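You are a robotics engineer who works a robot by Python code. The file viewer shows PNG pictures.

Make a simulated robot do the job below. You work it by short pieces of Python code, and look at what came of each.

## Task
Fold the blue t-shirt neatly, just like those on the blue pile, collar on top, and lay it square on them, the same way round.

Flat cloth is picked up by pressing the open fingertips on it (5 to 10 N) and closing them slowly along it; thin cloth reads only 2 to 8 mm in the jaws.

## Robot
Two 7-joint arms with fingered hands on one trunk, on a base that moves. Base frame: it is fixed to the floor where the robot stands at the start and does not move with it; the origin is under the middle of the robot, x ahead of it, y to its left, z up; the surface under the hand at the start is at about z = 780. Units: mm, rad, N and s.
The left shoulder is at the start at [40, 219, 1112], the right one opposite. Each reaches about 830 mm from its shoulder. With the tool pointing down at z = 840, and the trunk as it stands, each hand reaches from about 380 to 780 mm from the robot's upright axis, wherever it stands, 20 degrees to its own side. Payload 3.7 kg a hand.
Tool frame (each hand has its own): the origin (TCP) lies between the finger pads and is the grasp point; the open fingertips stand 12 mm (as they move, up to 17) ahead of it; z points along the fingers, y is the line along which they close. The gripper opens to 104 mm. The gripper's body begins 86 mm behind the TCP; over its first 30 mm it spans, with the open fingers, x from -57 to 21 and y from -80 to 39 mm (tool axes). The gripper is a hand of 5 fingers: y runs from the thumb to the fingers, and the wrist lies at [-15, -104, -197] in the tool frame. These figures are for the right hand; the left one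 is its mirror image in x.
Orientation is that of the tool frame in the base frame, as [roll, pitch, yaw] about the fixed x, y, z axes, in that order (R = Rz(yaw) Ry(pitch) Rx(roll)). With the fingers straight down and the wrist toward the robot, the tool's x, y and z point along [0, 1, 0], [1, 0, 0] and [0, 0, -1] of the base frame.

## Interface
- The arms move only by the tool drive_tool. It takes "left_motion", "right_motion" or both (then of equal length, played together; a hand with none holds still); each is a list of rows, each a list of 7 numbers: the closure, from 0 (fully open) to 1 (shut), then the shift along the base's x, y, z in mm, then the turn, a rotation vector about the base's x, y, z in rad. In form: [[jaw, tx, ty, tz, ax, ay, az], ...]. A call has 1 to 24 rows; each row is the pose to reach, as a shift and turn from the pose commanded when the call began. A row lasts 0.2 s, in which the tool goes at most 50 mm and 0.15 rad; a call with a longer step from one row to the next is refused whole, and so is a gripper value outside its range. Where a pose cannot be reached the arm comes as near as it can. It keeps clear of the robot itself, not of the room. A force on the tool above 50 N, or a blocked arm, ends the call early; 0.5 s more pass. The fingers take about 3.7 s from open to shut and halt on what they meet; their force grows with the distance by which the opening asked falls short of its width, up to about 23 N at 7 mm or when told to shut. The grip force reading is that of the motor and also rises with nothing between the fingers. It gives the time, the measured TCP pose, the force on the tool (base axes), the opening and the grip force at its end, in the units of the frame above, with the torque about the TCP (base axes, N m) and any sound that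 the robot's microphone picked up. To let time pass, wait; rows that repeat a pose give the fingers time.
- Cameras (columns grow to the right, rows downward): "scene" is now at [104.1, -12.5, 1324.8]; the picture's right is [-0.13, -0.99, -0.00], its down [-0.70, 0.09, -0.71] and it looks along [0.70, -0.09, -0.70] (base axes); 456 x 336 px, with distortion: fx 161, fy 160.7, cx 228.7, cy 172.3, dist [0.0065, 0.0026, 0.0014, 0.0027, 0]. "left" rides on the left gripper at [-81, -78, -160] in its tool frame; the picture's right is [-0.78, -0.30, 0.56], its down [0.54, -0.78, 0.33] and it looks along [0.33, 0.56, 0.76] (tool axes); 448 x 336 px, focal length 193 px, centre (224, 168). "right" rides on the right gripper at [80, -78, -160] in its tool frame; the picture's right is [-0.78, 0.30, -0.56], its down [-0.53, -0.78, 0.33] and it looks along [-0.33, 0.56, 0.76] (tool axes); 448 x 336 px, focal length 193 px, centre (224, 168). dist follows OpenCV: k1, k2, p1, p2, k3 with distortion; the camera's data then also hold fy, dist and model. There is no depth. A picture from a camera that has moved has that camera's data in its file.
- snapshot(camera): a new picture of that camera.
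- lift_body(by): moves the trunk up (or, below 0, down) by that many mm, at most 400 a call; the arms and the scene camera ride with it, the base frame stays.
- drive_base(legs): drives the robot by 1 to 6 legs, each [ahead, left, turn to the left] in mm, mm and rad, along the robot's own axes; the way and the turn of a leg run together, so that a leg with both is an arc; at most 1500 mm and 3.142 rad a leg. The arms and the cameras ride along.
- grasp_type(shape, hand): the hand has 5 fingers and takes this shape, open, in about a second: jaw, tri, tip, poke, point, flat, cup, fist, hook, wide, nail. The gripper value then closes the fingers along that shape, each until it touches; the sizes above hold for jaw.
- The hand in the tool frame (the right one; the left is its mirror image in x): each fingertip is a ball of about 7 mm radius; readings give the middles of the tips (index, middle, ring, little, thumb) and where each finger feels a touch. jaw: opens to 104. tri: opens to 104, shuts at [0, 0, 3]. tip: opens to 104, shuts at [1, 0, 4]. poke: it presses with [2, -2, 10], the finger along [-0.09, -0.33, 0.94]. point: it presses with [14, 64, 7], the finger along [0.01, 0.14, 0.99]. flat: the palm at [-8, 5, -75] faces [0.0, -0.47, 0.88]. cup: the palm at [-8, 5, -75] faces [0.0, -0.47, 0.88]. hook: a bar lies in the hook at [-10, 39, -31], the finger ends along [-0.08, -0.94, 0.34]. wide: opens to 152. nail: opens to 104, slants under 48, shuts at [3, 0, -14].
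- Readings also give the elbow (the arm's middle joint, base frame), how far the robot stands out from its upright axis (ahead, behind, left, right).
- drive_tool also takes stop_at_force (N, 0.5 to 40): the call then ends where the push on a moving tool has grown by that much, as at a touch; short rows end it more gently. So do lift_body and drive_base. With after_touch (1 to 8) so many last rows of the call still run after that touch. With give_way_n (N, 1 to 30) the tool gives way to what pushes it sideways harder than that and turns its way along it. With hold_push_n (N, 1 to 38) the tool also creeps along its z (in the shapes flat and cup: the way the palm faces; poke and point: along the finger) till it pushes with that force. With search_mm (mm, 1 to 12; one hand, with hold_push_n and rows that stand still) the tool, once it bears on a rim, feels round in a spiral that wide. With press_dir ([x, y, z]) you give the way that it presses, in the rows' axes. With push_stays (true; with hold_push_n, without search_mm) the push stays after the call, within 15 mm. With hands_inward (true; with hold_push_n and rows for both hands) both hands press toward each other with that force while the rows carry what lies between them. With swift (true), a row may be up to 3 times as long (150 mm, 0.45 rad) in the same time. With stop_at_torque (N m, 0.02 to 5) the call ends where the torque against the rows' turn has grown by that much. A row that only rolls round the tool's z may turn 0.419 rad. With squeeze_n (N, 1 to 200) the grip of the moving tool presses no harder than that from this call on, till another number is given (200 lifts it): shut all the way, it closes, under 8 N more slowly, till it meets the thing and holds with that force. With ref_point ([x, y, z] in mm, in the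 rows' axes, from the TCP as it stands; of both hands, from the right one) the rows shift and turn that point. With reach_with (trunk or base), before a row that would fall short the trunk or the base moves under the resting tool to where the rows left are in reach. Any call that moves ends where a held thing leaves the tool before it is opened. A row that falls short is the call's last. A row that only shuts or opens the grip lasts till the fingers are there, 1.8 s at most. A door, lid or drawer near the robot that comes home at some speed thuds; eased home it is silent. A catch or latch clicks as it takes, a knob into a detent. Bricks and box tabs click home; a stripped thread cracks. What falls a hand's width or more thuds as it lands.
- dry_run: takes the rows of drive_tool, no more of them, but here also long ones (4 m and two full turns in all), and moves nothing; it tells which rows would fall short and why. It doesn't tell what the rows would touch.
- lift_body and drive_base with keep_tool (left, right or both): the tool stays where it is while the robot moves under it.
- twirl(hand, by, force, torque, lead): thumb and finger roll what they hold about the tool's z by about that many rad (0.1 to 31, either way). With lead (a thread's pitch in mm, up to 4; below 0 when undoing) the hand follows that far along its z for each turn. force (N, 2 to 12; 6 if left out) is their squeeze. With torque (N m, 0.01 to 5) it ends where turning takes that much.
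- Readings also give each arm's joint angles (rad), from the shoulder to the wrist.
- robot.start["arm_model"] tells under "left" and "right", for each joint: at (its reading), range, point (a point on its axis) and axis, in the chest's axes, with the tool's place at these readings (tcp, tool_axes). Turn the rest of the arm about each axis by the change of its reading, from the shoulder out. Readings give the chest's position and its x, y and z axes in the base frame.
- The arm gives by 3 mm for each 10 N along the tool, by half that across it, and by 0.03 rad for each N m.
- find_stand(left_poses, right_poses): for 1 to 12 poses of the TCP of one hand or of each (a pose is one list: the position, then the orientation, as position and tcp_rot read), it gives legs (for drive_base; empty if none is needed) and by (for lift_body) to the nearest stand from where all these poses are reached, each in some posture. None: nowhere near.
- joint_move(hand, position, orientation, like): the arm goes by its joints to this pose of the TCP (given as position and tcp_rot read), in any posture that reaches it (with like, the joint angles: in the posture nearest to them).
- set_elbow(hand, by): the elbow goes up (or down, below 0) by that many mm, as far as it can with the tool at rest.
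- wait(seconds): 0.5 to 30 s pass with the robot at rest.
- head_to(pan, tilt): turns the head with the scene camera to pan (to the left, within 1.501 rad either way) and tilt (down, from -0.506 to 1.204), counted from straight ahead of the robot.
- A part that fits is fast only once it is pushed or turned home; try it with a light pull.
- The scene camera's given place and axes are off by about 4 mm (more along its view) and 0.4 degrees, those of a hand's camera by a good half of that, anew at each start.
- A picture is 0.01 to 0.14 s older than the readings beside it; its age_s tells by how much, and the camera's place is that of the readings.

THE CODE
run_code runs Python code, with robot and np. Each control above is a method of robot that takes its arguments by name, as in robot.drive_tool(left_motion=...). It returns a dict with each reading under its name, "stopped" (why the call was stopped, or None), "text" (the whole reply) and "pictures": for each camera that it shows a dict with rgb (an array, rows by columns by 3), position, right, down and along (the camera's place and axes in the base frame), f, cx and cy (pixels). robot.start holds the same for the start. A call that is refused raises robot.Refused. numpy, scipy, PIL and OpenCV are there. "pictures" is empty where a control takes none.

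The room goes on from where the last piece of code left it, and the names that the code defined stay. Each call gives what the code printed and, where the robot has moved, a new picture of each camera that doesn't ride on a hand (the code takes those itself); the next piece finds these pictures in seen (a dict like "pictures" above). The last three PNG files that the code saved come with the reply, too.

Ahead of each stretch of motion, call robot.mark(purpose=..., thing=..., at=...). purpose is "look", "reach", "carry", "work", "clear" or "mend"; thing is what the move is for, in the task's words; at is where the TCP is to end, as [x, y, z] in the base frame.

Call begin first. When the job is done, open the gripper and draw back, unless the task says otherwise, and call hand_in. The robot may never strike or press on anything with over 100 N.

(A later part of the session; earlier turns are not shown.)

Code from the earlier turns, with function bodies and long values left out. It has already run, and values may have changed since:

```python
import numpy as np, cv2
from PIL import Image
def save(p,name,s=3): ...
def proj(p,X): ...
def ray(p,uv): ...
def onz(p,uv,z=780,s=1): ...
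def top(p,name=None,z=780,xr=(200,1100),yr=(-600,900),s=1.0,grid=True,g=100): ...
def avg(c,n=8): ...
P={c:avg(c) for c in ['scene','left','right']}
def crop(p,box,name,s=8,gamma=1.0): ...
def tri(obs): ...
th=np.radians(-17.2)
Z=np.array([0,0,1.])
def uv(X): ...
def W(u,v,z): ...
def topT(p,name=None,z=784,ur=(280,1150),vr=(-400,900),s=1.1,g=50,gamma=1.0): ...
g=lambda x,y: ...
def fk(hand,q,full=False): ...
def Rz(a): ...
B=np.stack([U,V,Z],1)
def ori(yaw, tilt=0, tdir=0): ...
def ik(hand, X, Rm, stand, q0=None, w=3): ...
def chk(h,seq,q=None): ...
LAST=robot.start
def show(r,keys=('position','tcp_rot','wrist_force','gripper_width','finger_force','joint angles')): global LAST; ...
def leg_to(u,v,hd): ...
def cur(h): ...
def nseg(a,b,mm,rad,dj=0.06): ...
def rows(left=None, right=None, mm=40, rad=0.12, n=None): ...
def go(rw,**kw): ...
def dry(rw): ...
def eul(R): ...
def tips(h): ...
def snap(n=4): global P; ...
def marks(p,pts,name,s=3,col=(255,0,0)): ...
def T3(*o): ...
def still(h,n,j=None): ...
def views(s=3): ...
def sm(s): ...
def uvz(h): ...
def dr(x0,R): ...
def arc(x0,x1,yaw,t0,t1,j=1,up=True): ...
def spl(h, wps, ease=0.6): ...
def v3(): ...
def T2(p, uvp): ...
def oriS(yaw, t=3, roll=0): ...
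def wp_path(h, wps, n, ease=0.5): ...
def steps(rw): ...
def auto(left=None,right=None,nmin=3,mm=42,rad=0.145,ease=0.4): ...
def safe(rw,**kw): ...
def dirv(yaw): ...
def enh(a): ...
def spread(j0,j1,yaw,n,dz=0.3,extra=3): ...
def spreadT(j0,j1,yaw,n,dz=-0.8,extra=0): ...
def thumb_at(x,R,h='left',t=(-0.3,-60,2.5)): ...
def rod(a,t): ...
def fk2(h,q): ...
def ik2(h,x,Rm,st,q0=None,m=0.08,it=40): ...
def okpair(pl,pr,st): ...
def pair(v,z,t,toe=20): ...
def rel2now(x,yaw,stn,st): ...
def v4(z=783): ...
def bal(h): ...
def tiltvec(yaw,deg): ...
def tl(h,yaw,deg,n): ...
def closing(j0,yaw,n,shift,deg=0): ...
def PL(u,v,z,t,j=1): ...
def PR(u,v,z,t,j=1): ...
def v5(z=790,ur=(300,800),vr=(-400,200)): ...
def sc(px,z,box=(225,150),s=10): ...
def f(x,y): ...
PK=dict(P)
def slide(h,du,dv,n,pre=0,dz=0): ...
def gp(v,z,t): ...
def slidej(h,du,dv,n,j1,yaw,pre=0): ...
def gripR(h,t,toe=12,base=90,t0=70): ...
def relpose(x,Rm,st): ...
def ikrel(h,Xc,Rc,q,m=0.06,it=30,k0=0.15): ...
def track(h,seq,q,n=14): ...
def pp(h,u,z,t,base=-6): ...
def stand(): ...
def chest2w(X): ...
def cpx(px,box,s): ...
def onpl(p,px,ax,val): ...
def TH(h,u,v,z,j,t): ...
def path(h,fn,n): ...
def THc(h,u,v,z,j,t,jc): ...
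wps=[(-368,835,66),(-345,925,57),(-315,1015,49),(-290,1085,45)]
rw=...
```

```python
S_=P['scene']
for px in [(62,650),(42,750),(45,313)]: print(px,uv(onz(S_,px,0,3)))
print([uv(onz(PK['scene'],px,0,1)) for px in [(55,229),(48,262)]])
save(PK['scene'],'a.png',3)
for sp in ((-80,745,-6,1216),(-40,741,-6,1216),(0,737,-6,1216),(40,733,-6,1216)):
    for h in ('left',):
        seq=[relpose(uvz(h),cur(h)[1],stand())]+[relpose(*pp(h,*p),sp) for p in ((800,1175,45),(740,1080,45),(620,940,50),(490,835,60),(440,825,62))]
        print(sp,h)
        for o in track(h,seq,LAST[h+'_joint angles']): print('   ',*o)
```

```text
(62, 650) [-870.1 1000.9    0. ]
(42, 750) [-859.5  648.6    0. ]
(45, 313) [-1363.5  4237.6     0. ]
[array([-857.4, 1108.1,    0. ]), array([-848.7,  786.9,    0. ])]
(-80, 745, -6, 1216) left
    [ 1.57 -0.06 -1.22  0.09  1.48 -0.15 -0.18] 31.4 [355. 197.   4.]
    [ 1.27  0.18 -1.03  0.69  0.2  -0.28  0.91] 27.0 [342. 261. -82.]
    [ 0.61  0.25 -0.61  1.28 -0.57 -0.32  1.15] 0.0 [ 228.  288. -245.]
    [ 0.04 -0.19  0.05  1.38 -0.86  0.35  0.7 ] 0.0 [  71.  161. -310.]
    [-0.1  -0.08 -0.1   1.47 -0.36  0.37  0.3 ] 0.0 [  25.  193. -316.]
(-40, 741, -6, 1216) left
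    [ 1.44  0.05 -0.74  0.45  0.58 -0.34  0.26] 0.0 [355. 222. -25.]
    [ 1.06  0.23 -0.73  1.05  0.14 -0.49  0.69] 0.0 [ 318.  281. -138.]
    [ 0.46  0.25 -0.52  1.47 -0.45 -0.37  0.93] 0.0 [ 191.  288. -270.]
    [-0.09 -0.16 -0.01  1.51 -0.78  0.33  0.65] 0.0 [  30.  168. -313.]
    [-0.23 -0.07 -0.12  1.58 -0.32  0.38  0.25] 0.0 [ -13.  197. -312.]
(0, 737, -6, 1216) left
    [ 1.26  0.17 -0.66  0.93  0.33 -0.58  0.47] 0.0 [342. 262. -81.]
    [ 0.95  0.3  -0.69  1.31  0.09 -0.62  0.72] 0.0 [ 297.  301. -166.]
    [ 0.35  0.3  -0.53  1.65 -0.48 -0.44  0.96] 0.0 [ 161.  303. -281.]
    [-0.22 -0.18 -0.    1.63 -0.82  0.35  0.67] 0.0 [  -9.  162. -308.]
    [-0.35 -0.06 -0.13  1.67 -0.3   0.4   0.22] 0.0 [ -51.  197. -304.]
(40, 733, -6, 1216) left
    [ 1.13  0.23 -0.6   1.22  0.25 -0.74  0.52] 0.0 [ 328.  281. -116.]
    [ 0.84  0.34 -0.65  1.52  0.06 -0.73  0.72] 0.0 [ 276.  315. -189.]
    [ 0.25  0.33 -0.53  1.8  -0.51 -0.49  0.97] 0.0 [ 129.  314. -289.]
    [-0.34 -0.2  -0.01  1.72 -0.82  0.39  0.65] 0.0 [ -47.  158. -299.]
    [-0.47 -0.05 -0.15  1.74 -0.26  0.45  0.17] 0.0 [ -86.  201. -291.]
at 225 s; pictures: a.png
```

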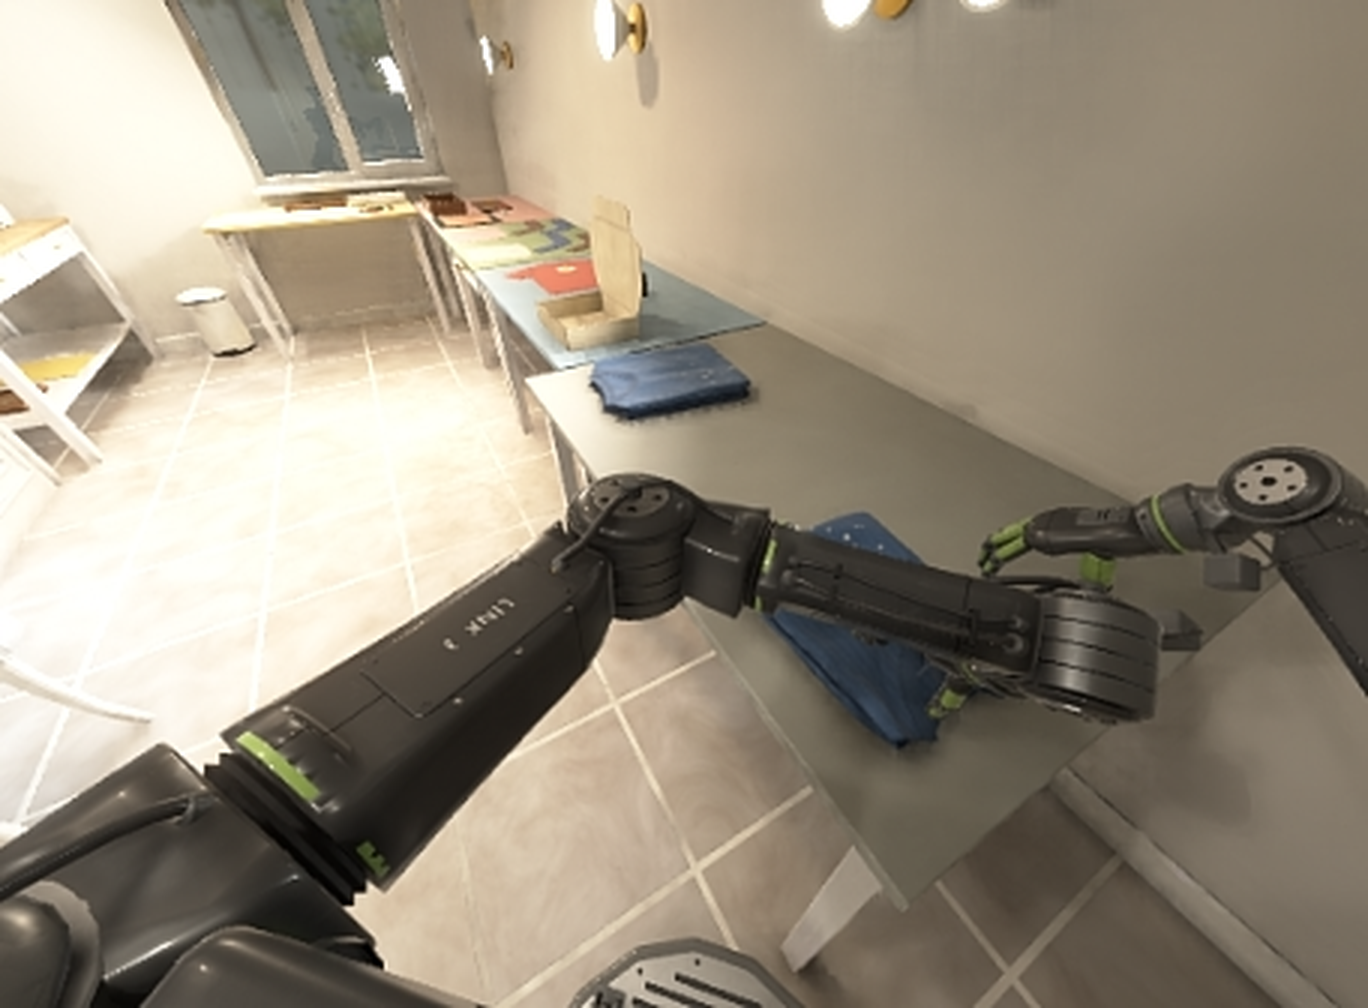

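```python
def legs_to(*sts):
    x,y,h=LAST['robot x, y, heading'];p=np.array([x,y,0.]);out=[]
    for u,v,hd in sts:
        d=W(u,v,0)-p;dh=np.radians(hd)+th-h
        a=Rz(-(h+dh/2))@d/np.sinc(dh/2/np.pi);out.append([float(a[0]),float(a[1]),float(dh)]);p=W(u,v,0);h+=dh
    return out
robot.mark(purpose='carry',thing='blue t-shirt',at=W(480,420,1185).tolist())
r=robot.lift_body(by=100);show(r)
r=robot.drive_base(legs=legs_to((0,-560,38),(-25,230,4)));show(r)
views()
```

```text
t 226.5 stopped None
  left uvz [ 437.2 -289.3 1183.3] tcp_rot=[2.345, 0.089, 2.651] wrist_force=[0.9, 0.4, -0.6] gripper_width=8.3 finger_force=23.2 joint angles=[0.867, -0.023, -0.801, 2.08, -0.74, -1.904, 0.74]
  right uvz [ 638.6 -289.8 1183.2] tcp_rot=[2.347, -0.091, 3.035] wrist_force=[0.2, -0.5, -0.4] gripper_width=2.3 finger_force=22.6 joint angles=[1.093, 0.648, -0.712, 1.587, 1.388, -0.665, -0.122]
  base uv [ 205.7 -752.5] hd 55.5 chest z 1215.1
t 232.6 stopped None
  left uvz [ 466.3  350.9 1185.2] tcp_rot=[2.347, 0.09, 1.771] wrist_force=[0.4, -0.6, -1.0] gripper_width=8.3 finger_force=23.0 joint angles=[0.871, -0.026, -0.798, 2.082, -0.738, -1.908, 0.737]
  right uvz [ 594.1  195.5 1184.8] tcp_rot=[2.348, -0.092, 2.156] wrist_force=[-0.3, -0.3, -0.3] gripper_width=0.5 finger_force=22.7 joint angles=[1.096, 0.649, -0.712, 1.588, 1.386, -0.668, -0.117]
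  base uv [-45.7 230. ] hd 5.2 chest z 1215.3
at 233 s; pictures: scene, scene.png, left.png, right.png
```

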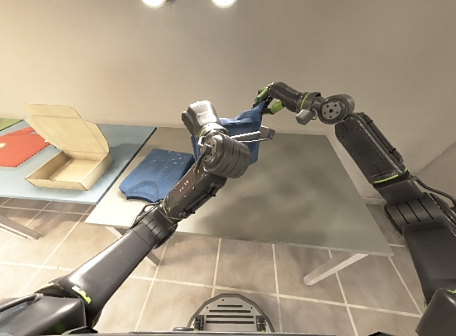

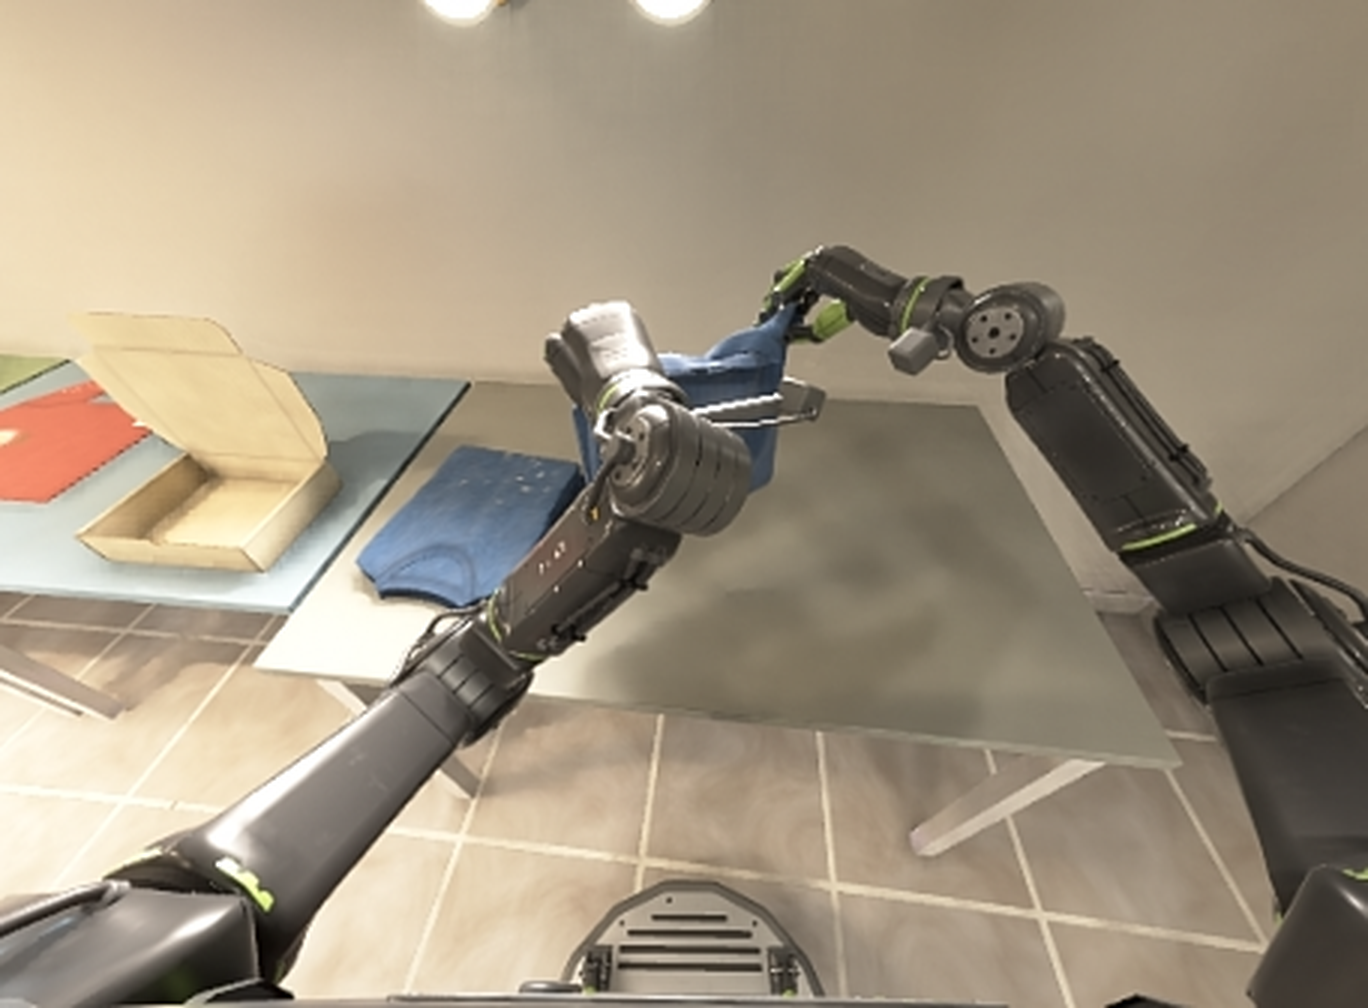

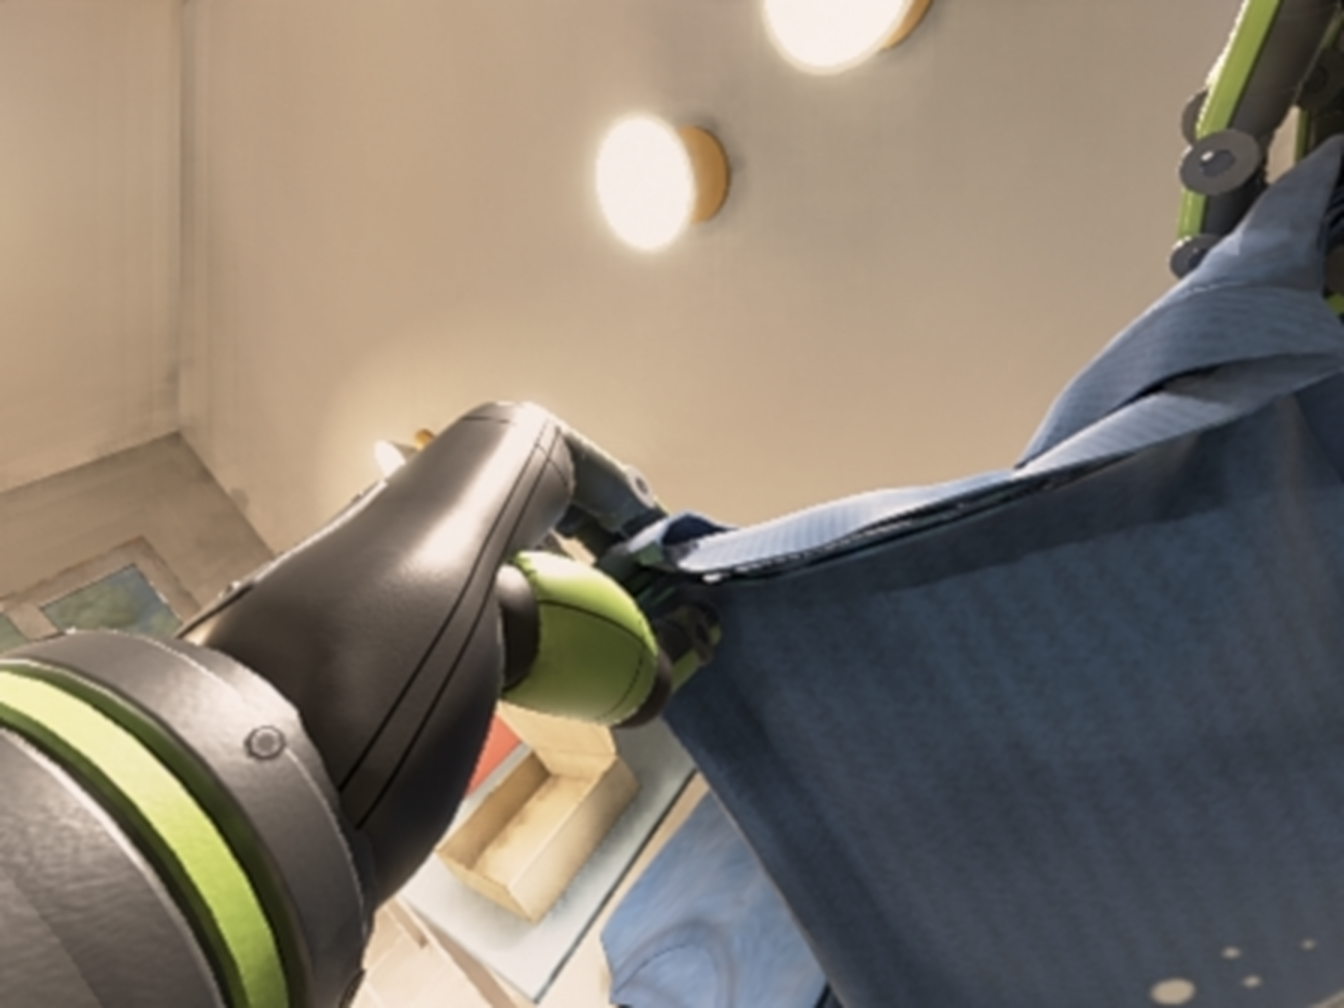

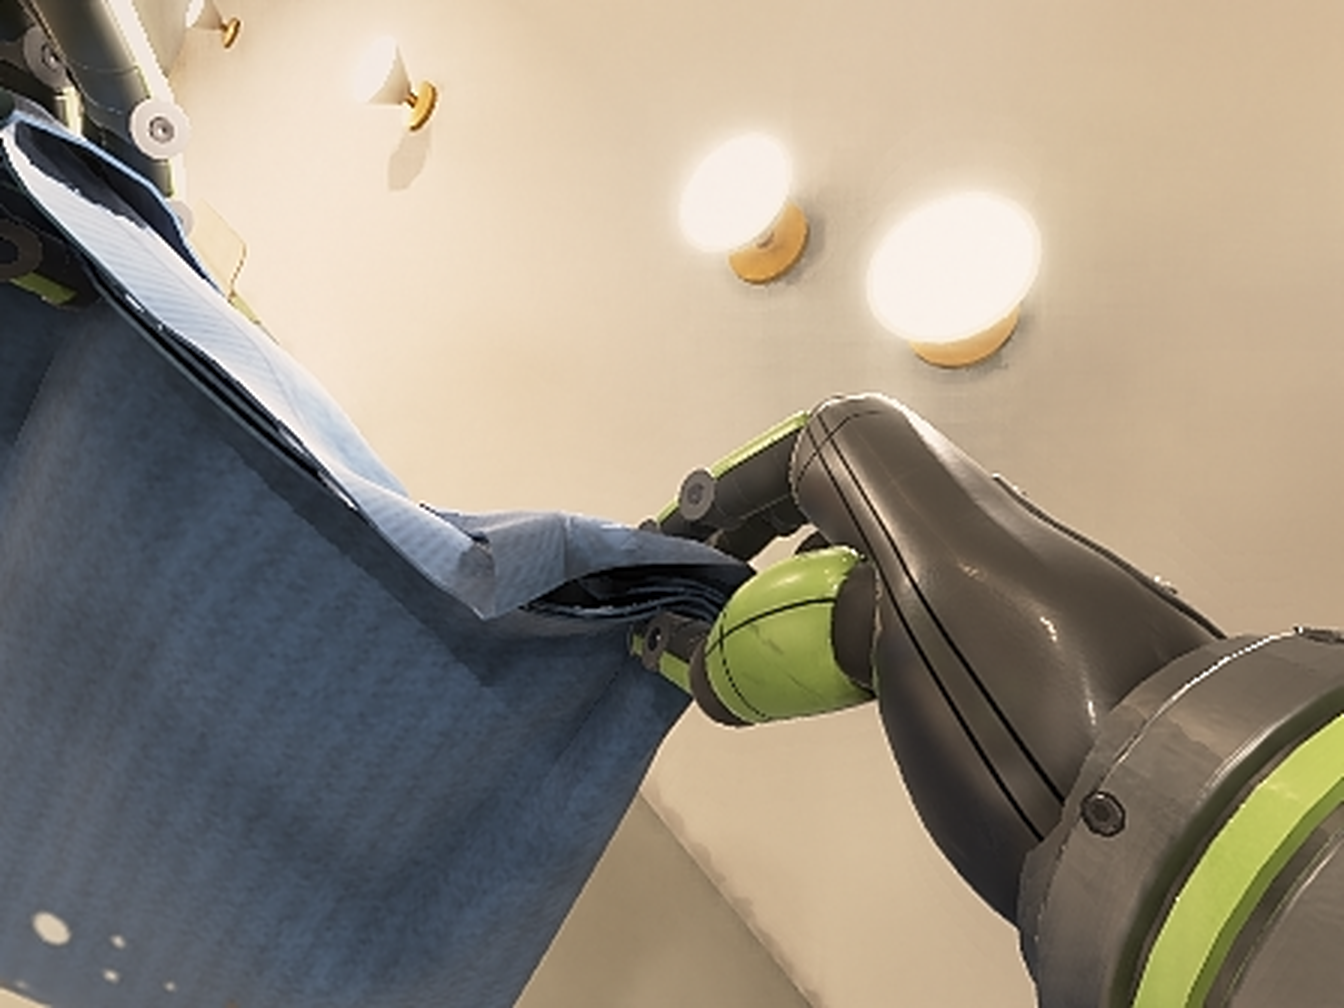

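```python
print(LAST['left_fingertips'],LAST['right_fingertips'])
snap(12);S5=P['scene'];print(uv(S5['position']))
topT(S5,'c.png',z=818,ur=(350,900),vr=(430,930),s=2,gamma=0.8)
crop(S5,(110,135,210,215),'a.png',s=12,gamma=0.8)
crop(P['right'],(130,150,290,260),'right.png',s=8,gamma=0.5)
```

```text
[[-4.2, 11.8, 4.5], [12.3, 11.0, 2.3], [28.1, 6.6, 1.6], [43.2, 7.9, -12.5], [-2.5, -5.4, 0.9]] [[13.5, 6.9, 3.9], [-10.8, 13.6, 4.7], [-28.0, 2.4, -0.9], [-42.4, 4.1, -12.0], [-0.1, -7.6, 2.1]]
[  62.3  238.  1427.1]
at 234 s; pictures: c.png, a.png, right.png
```

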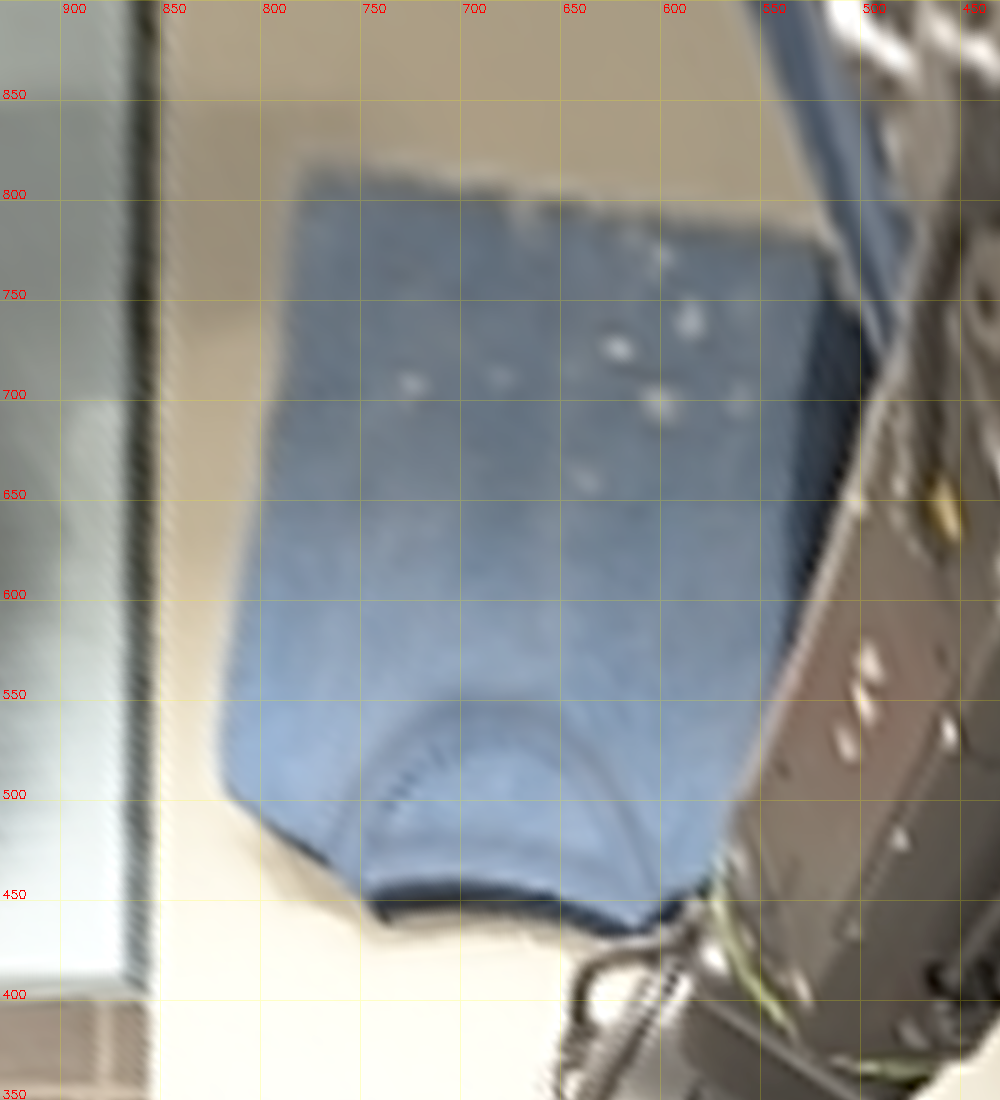

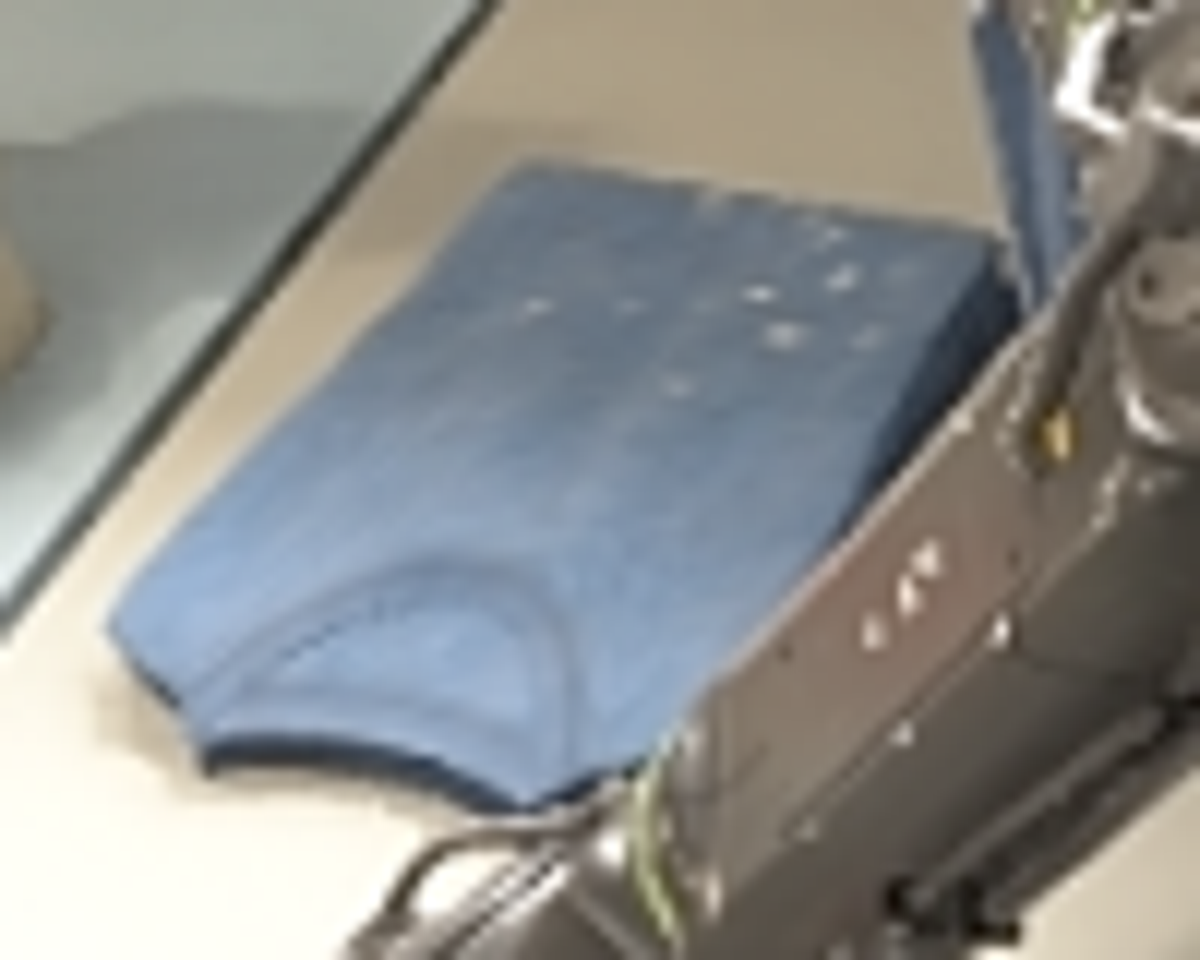

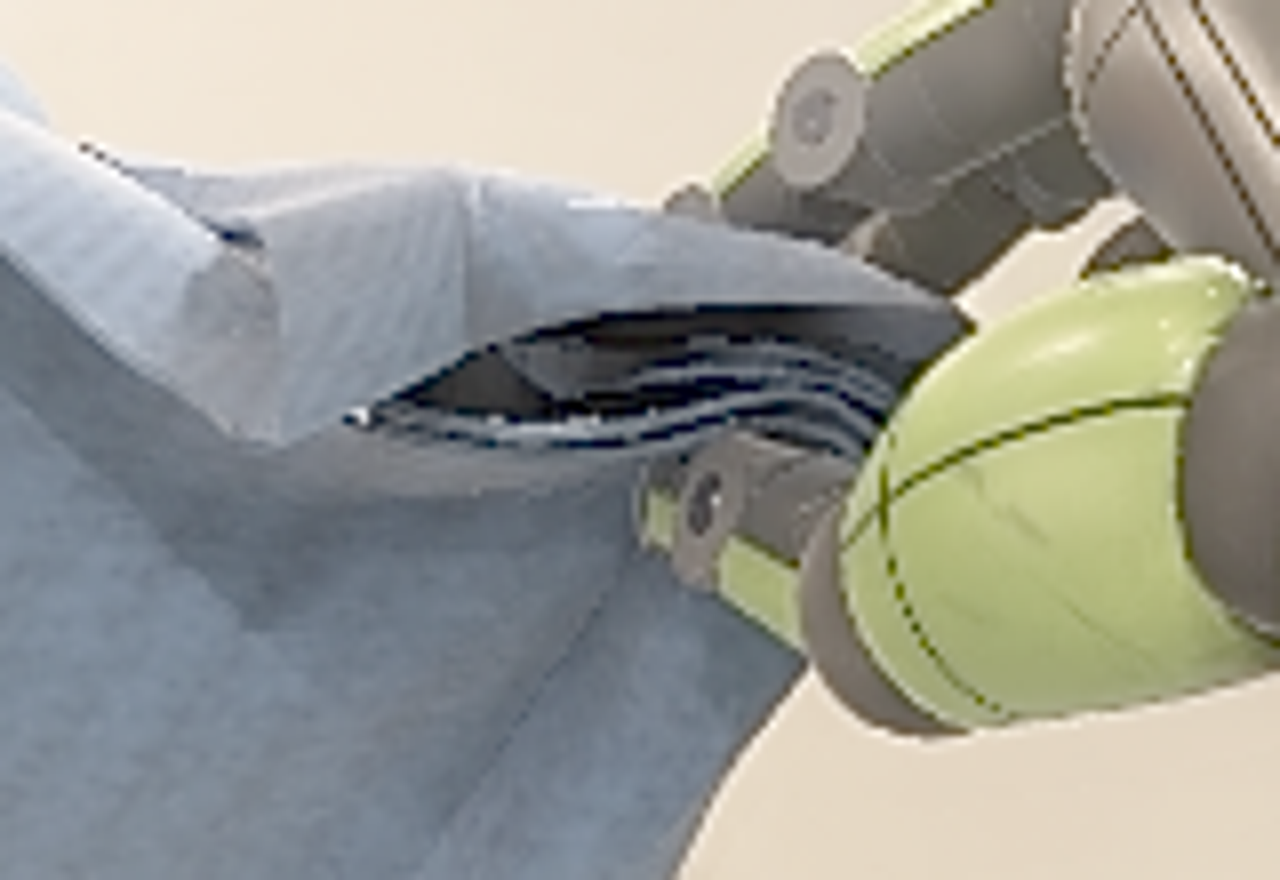

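```python
robot.mark(purpose='carry',thing='blue t-shirt',at=W(780,750,1180).tolist())
r=robot.drive_base(legs=legs_to((-15,748,-6)));show(r)
HW=100.5
def hands(u,v,z,t,yaw,j=1,dz=0,hw=None):
    hw=HW if hw is None else hw
    n=dirv(yaw+90)*hw
    return (j,(u+n[0],v+n[1],z+dz),gripR('left',t,base=yaw)),(j,(u-n[0],v-n[1],z-dz),gripR('right',t,base=yaw))
def both(*ws,**kw):
    hs=[hands(*w) for w in ws];return auto(left=[a for a,b in hs],right=[b for a,b in hs],**kw)
m=(uvz('left')+uvz('right'))/2;d=uvz('left')-uvz('right');y0=np.degrees(np.arctan2(d[1],d[0]))-90;print(m,y0,np.linalg.norm(d))
ws=[(m[0]+(770-m[0])*s,m[1]+(654-m[1])*s,1184,45,y0+(-5-y0)*s) for s in (0.25,0.5,0.75,1)]
rw=both(*ws,nmin=16,ease=0.8);dry(rw)
safe(rw)
views()
```

```text
t 237.0 stopped None
  left uvz [ 512.5  763.6 1184.9] tcp_rot=[2.347, 0.088, 1.574] wrist_force=[1.0, -0.7, -0.9] gripper_width=8.1 finger_force=23.1 joint angles=[0.871, -0.026, -0.798, 2.08, -0.737, -1.908, 0.737]
  right uvz [ 607.2  586.  1184.5] tcp_rot=[2.348, -0.093, 1.957] wrist_force=[-0.3, -0.7, -0.3] gripper_width=0.5 finger_force=23.0 joint angles=[1.096, 0.649, -0.712, 1.588, 1.386, -0.668, -0.119]
  base uv [-12.1 745.4] hd -6.3 chest z 1215.3
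[ 559.84972385  674.77930592 1184.7       ] 28.052201183322552 201.30042225489746
16 rows: every row is in reach
left fingertips at the last pose, as now bent (base frame): [[976.0, 482.0, 1191.0], [983.0, 497.0, 1189.0], [988.0, 512.0, 1186.0], [990.0, 530.0, 1195.0], [964.0, 491.0, 1180.0]]
right fingertips at the last pose, as now bent (base frame): [[902.0, 317.0, 1187.0], [902.0, 292.0, 1189.0], [887.0, 278.0, 1183.0], [877.0, 264.0, 1192.0], [888.0, 306.0, 1176.0]]
t 241.4 stopped None
  left uvz [ 779.3  755.6 1183.7] tcp_rot=[2.35, 0.091, 0.99] wrist_force=[0.2, -1.1, -1.5] gripper_width=8.1 finger_force=22.9 joint angles=[1.218, 0.216, -0.67, 1.124, 0.253, -0.716, 0.585]
  right uvz [ 761.8  556.2 1183.5] tcp_rot=[2.344, -0.087, 1.377] wrist_force=[-0.2, -0.1, -0.3] gripper_width=0.2 finger_force=22.6 joint angles=[1.227, 0.248, -0.672, 1.094, 0.37, -0.656, 0.489]
  base uv [-12.  745.5] hd -6.3 chest z 1215.2
  >> ["left joints allow a turn about the tool's z of: [0.524, -1.396]", "right joints allow a turn about the tool's z of: [1.396, -0.349]"]
at 242 s; pictures: scene, scene.png, left.png, right.png
```

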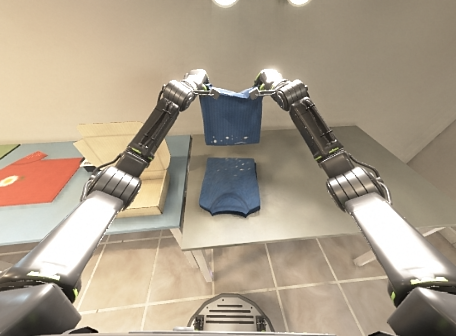

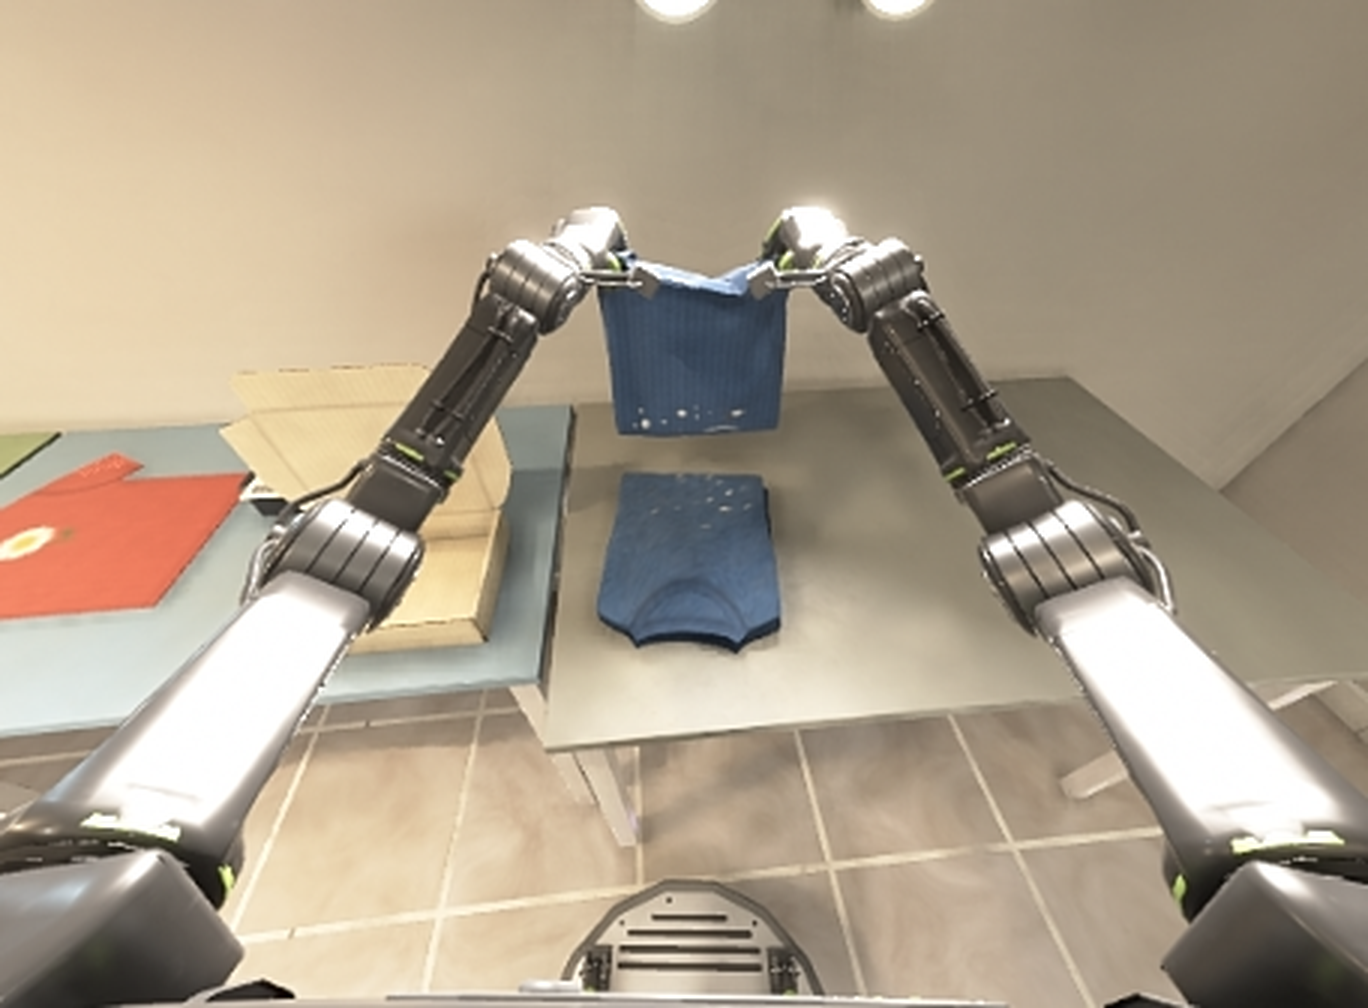

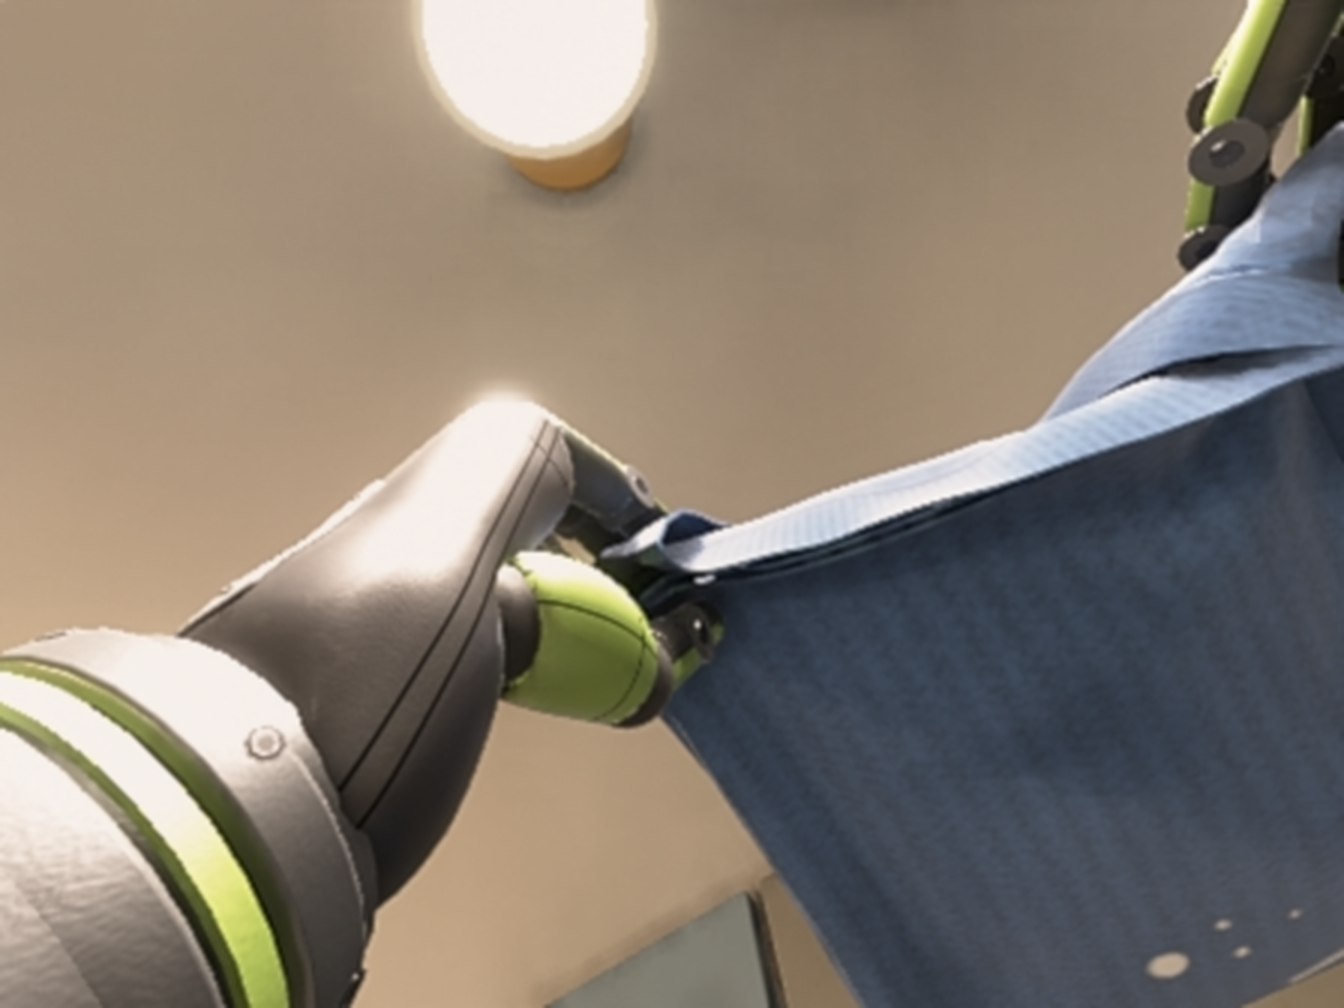

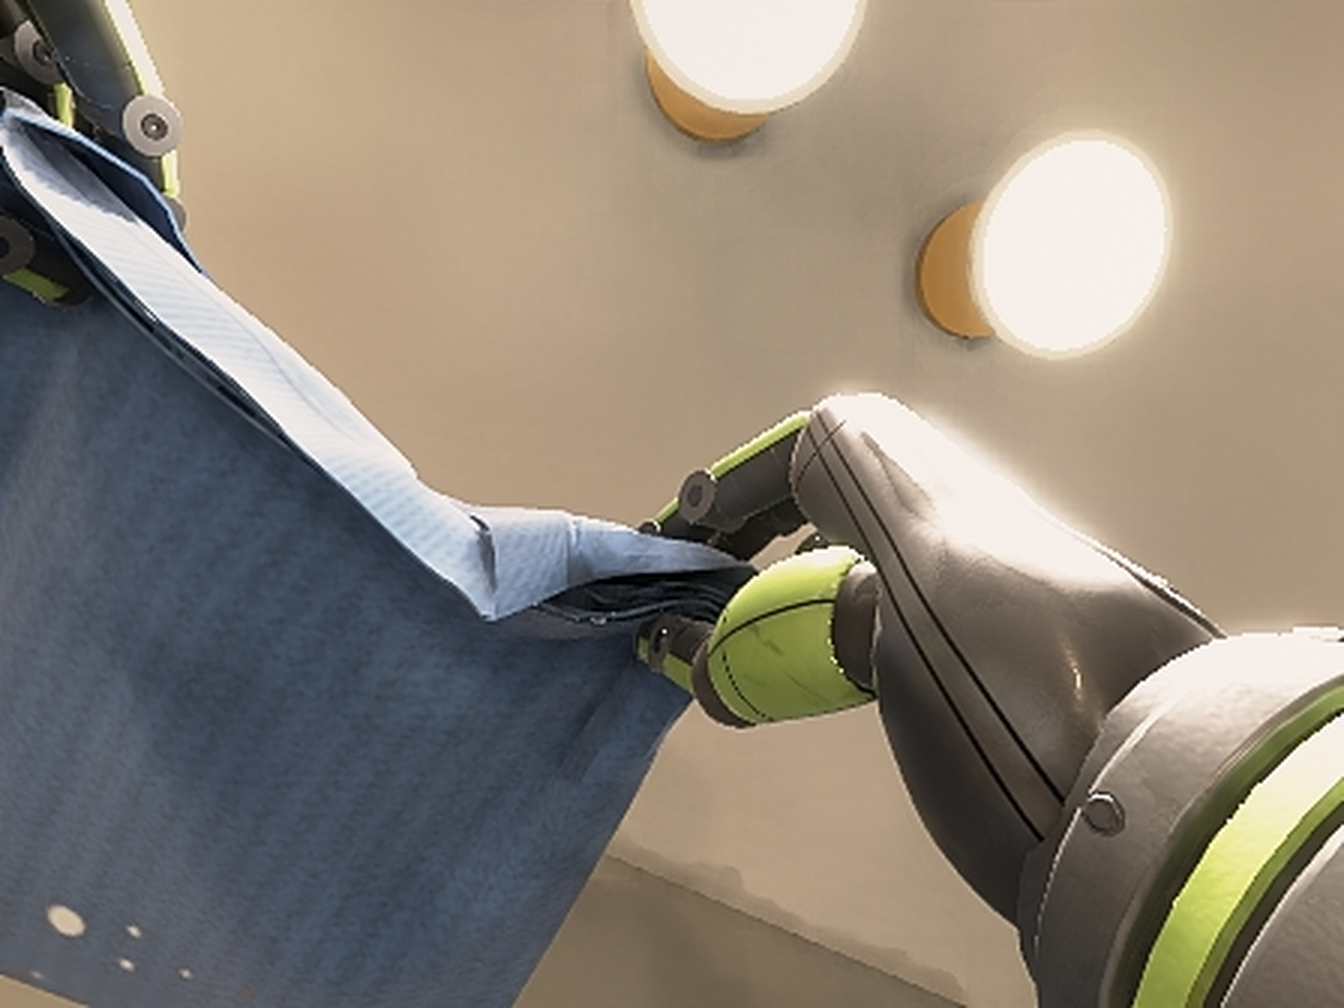

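```python
snap(16);S6=P['scene'];L6=P['left'];R6=P['right'];print(uv(S6['position']))
topT(S6,'c.png',z=818,ur=(380,900),vr=(450,900),s=2,gamma=0.8)
crop(S6,(185,75,280,225),'a.png',s=8,gamma=0.7)
print('spot',T3((L6,(1167,965)),(R6,(66,920))),T3((L6,(1223,925)),(R6,(134,931))),T3((L6,(1295,913)),(R6,(185,973))))
# front view of the hanging package on the vertical plane through the hands
def frontT(p,u0,yaw,name,vr=(-200,200),zr=(780,1230),s=2,v0=655):
    zs=np.arange(zr[1],zr[0],-1/s);ws_=np.arange(vr[1],vr[0],-1/s);Ww,Zz=np.meshgrid(ws_,zs)
    X=W(u0,v0,0)+Ww[...,None]*(B@dirv(yaw+90))+Zz[...,None]*Z
    q=np.nan_to_num(proj(p,X).astype(np.float32),nan=-10);im=cv2.remap(p['rgb'],q[...,0],q[...,1],cv2.INTER_CUBIC);im=(255*(im/255.)**0.7).astype(np.uint8);o=im.copy()
    for z in range(800,1230,50): r=int((zr[1]-z)*s);cv2.line(o,(0,r),(im.shape[1],r),(255,255,0),1);cv2.putText(im,str(z),(2,r-2),0,0.4,(255,0,0),1)
    for w in range(-150,200,50): c=int((vr[1]-w)*s);cv2.line(o,(c,0),(c,im.shape[0]),(255,255,0),1);cv2.putText(im,str(w),(c+2,12),0,0.4,(255,0,0),1)
    Image.fromarray(cv2.addWeighted(im,0.8,o,0.2,0)).save(name)
frontT(S6,776,-5,'b.png')
```

```text
[  95.7  735.1 1426.7]
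spot (array([768.4, 676.3, 976.8]), [array([-0.1, -0.1]), array([-0.1,  0.1])]) (array([763.9, 653.9, 987.6]), [array([-0.2, -0.2]), array([-0.2,  0.2])]) (array([760.6, 631.8, 981.8]), [array([0.1, 0.1]), array([ 0.1, -0.1])])
at 242 s; pictures: c.png, a.png, b.png
```

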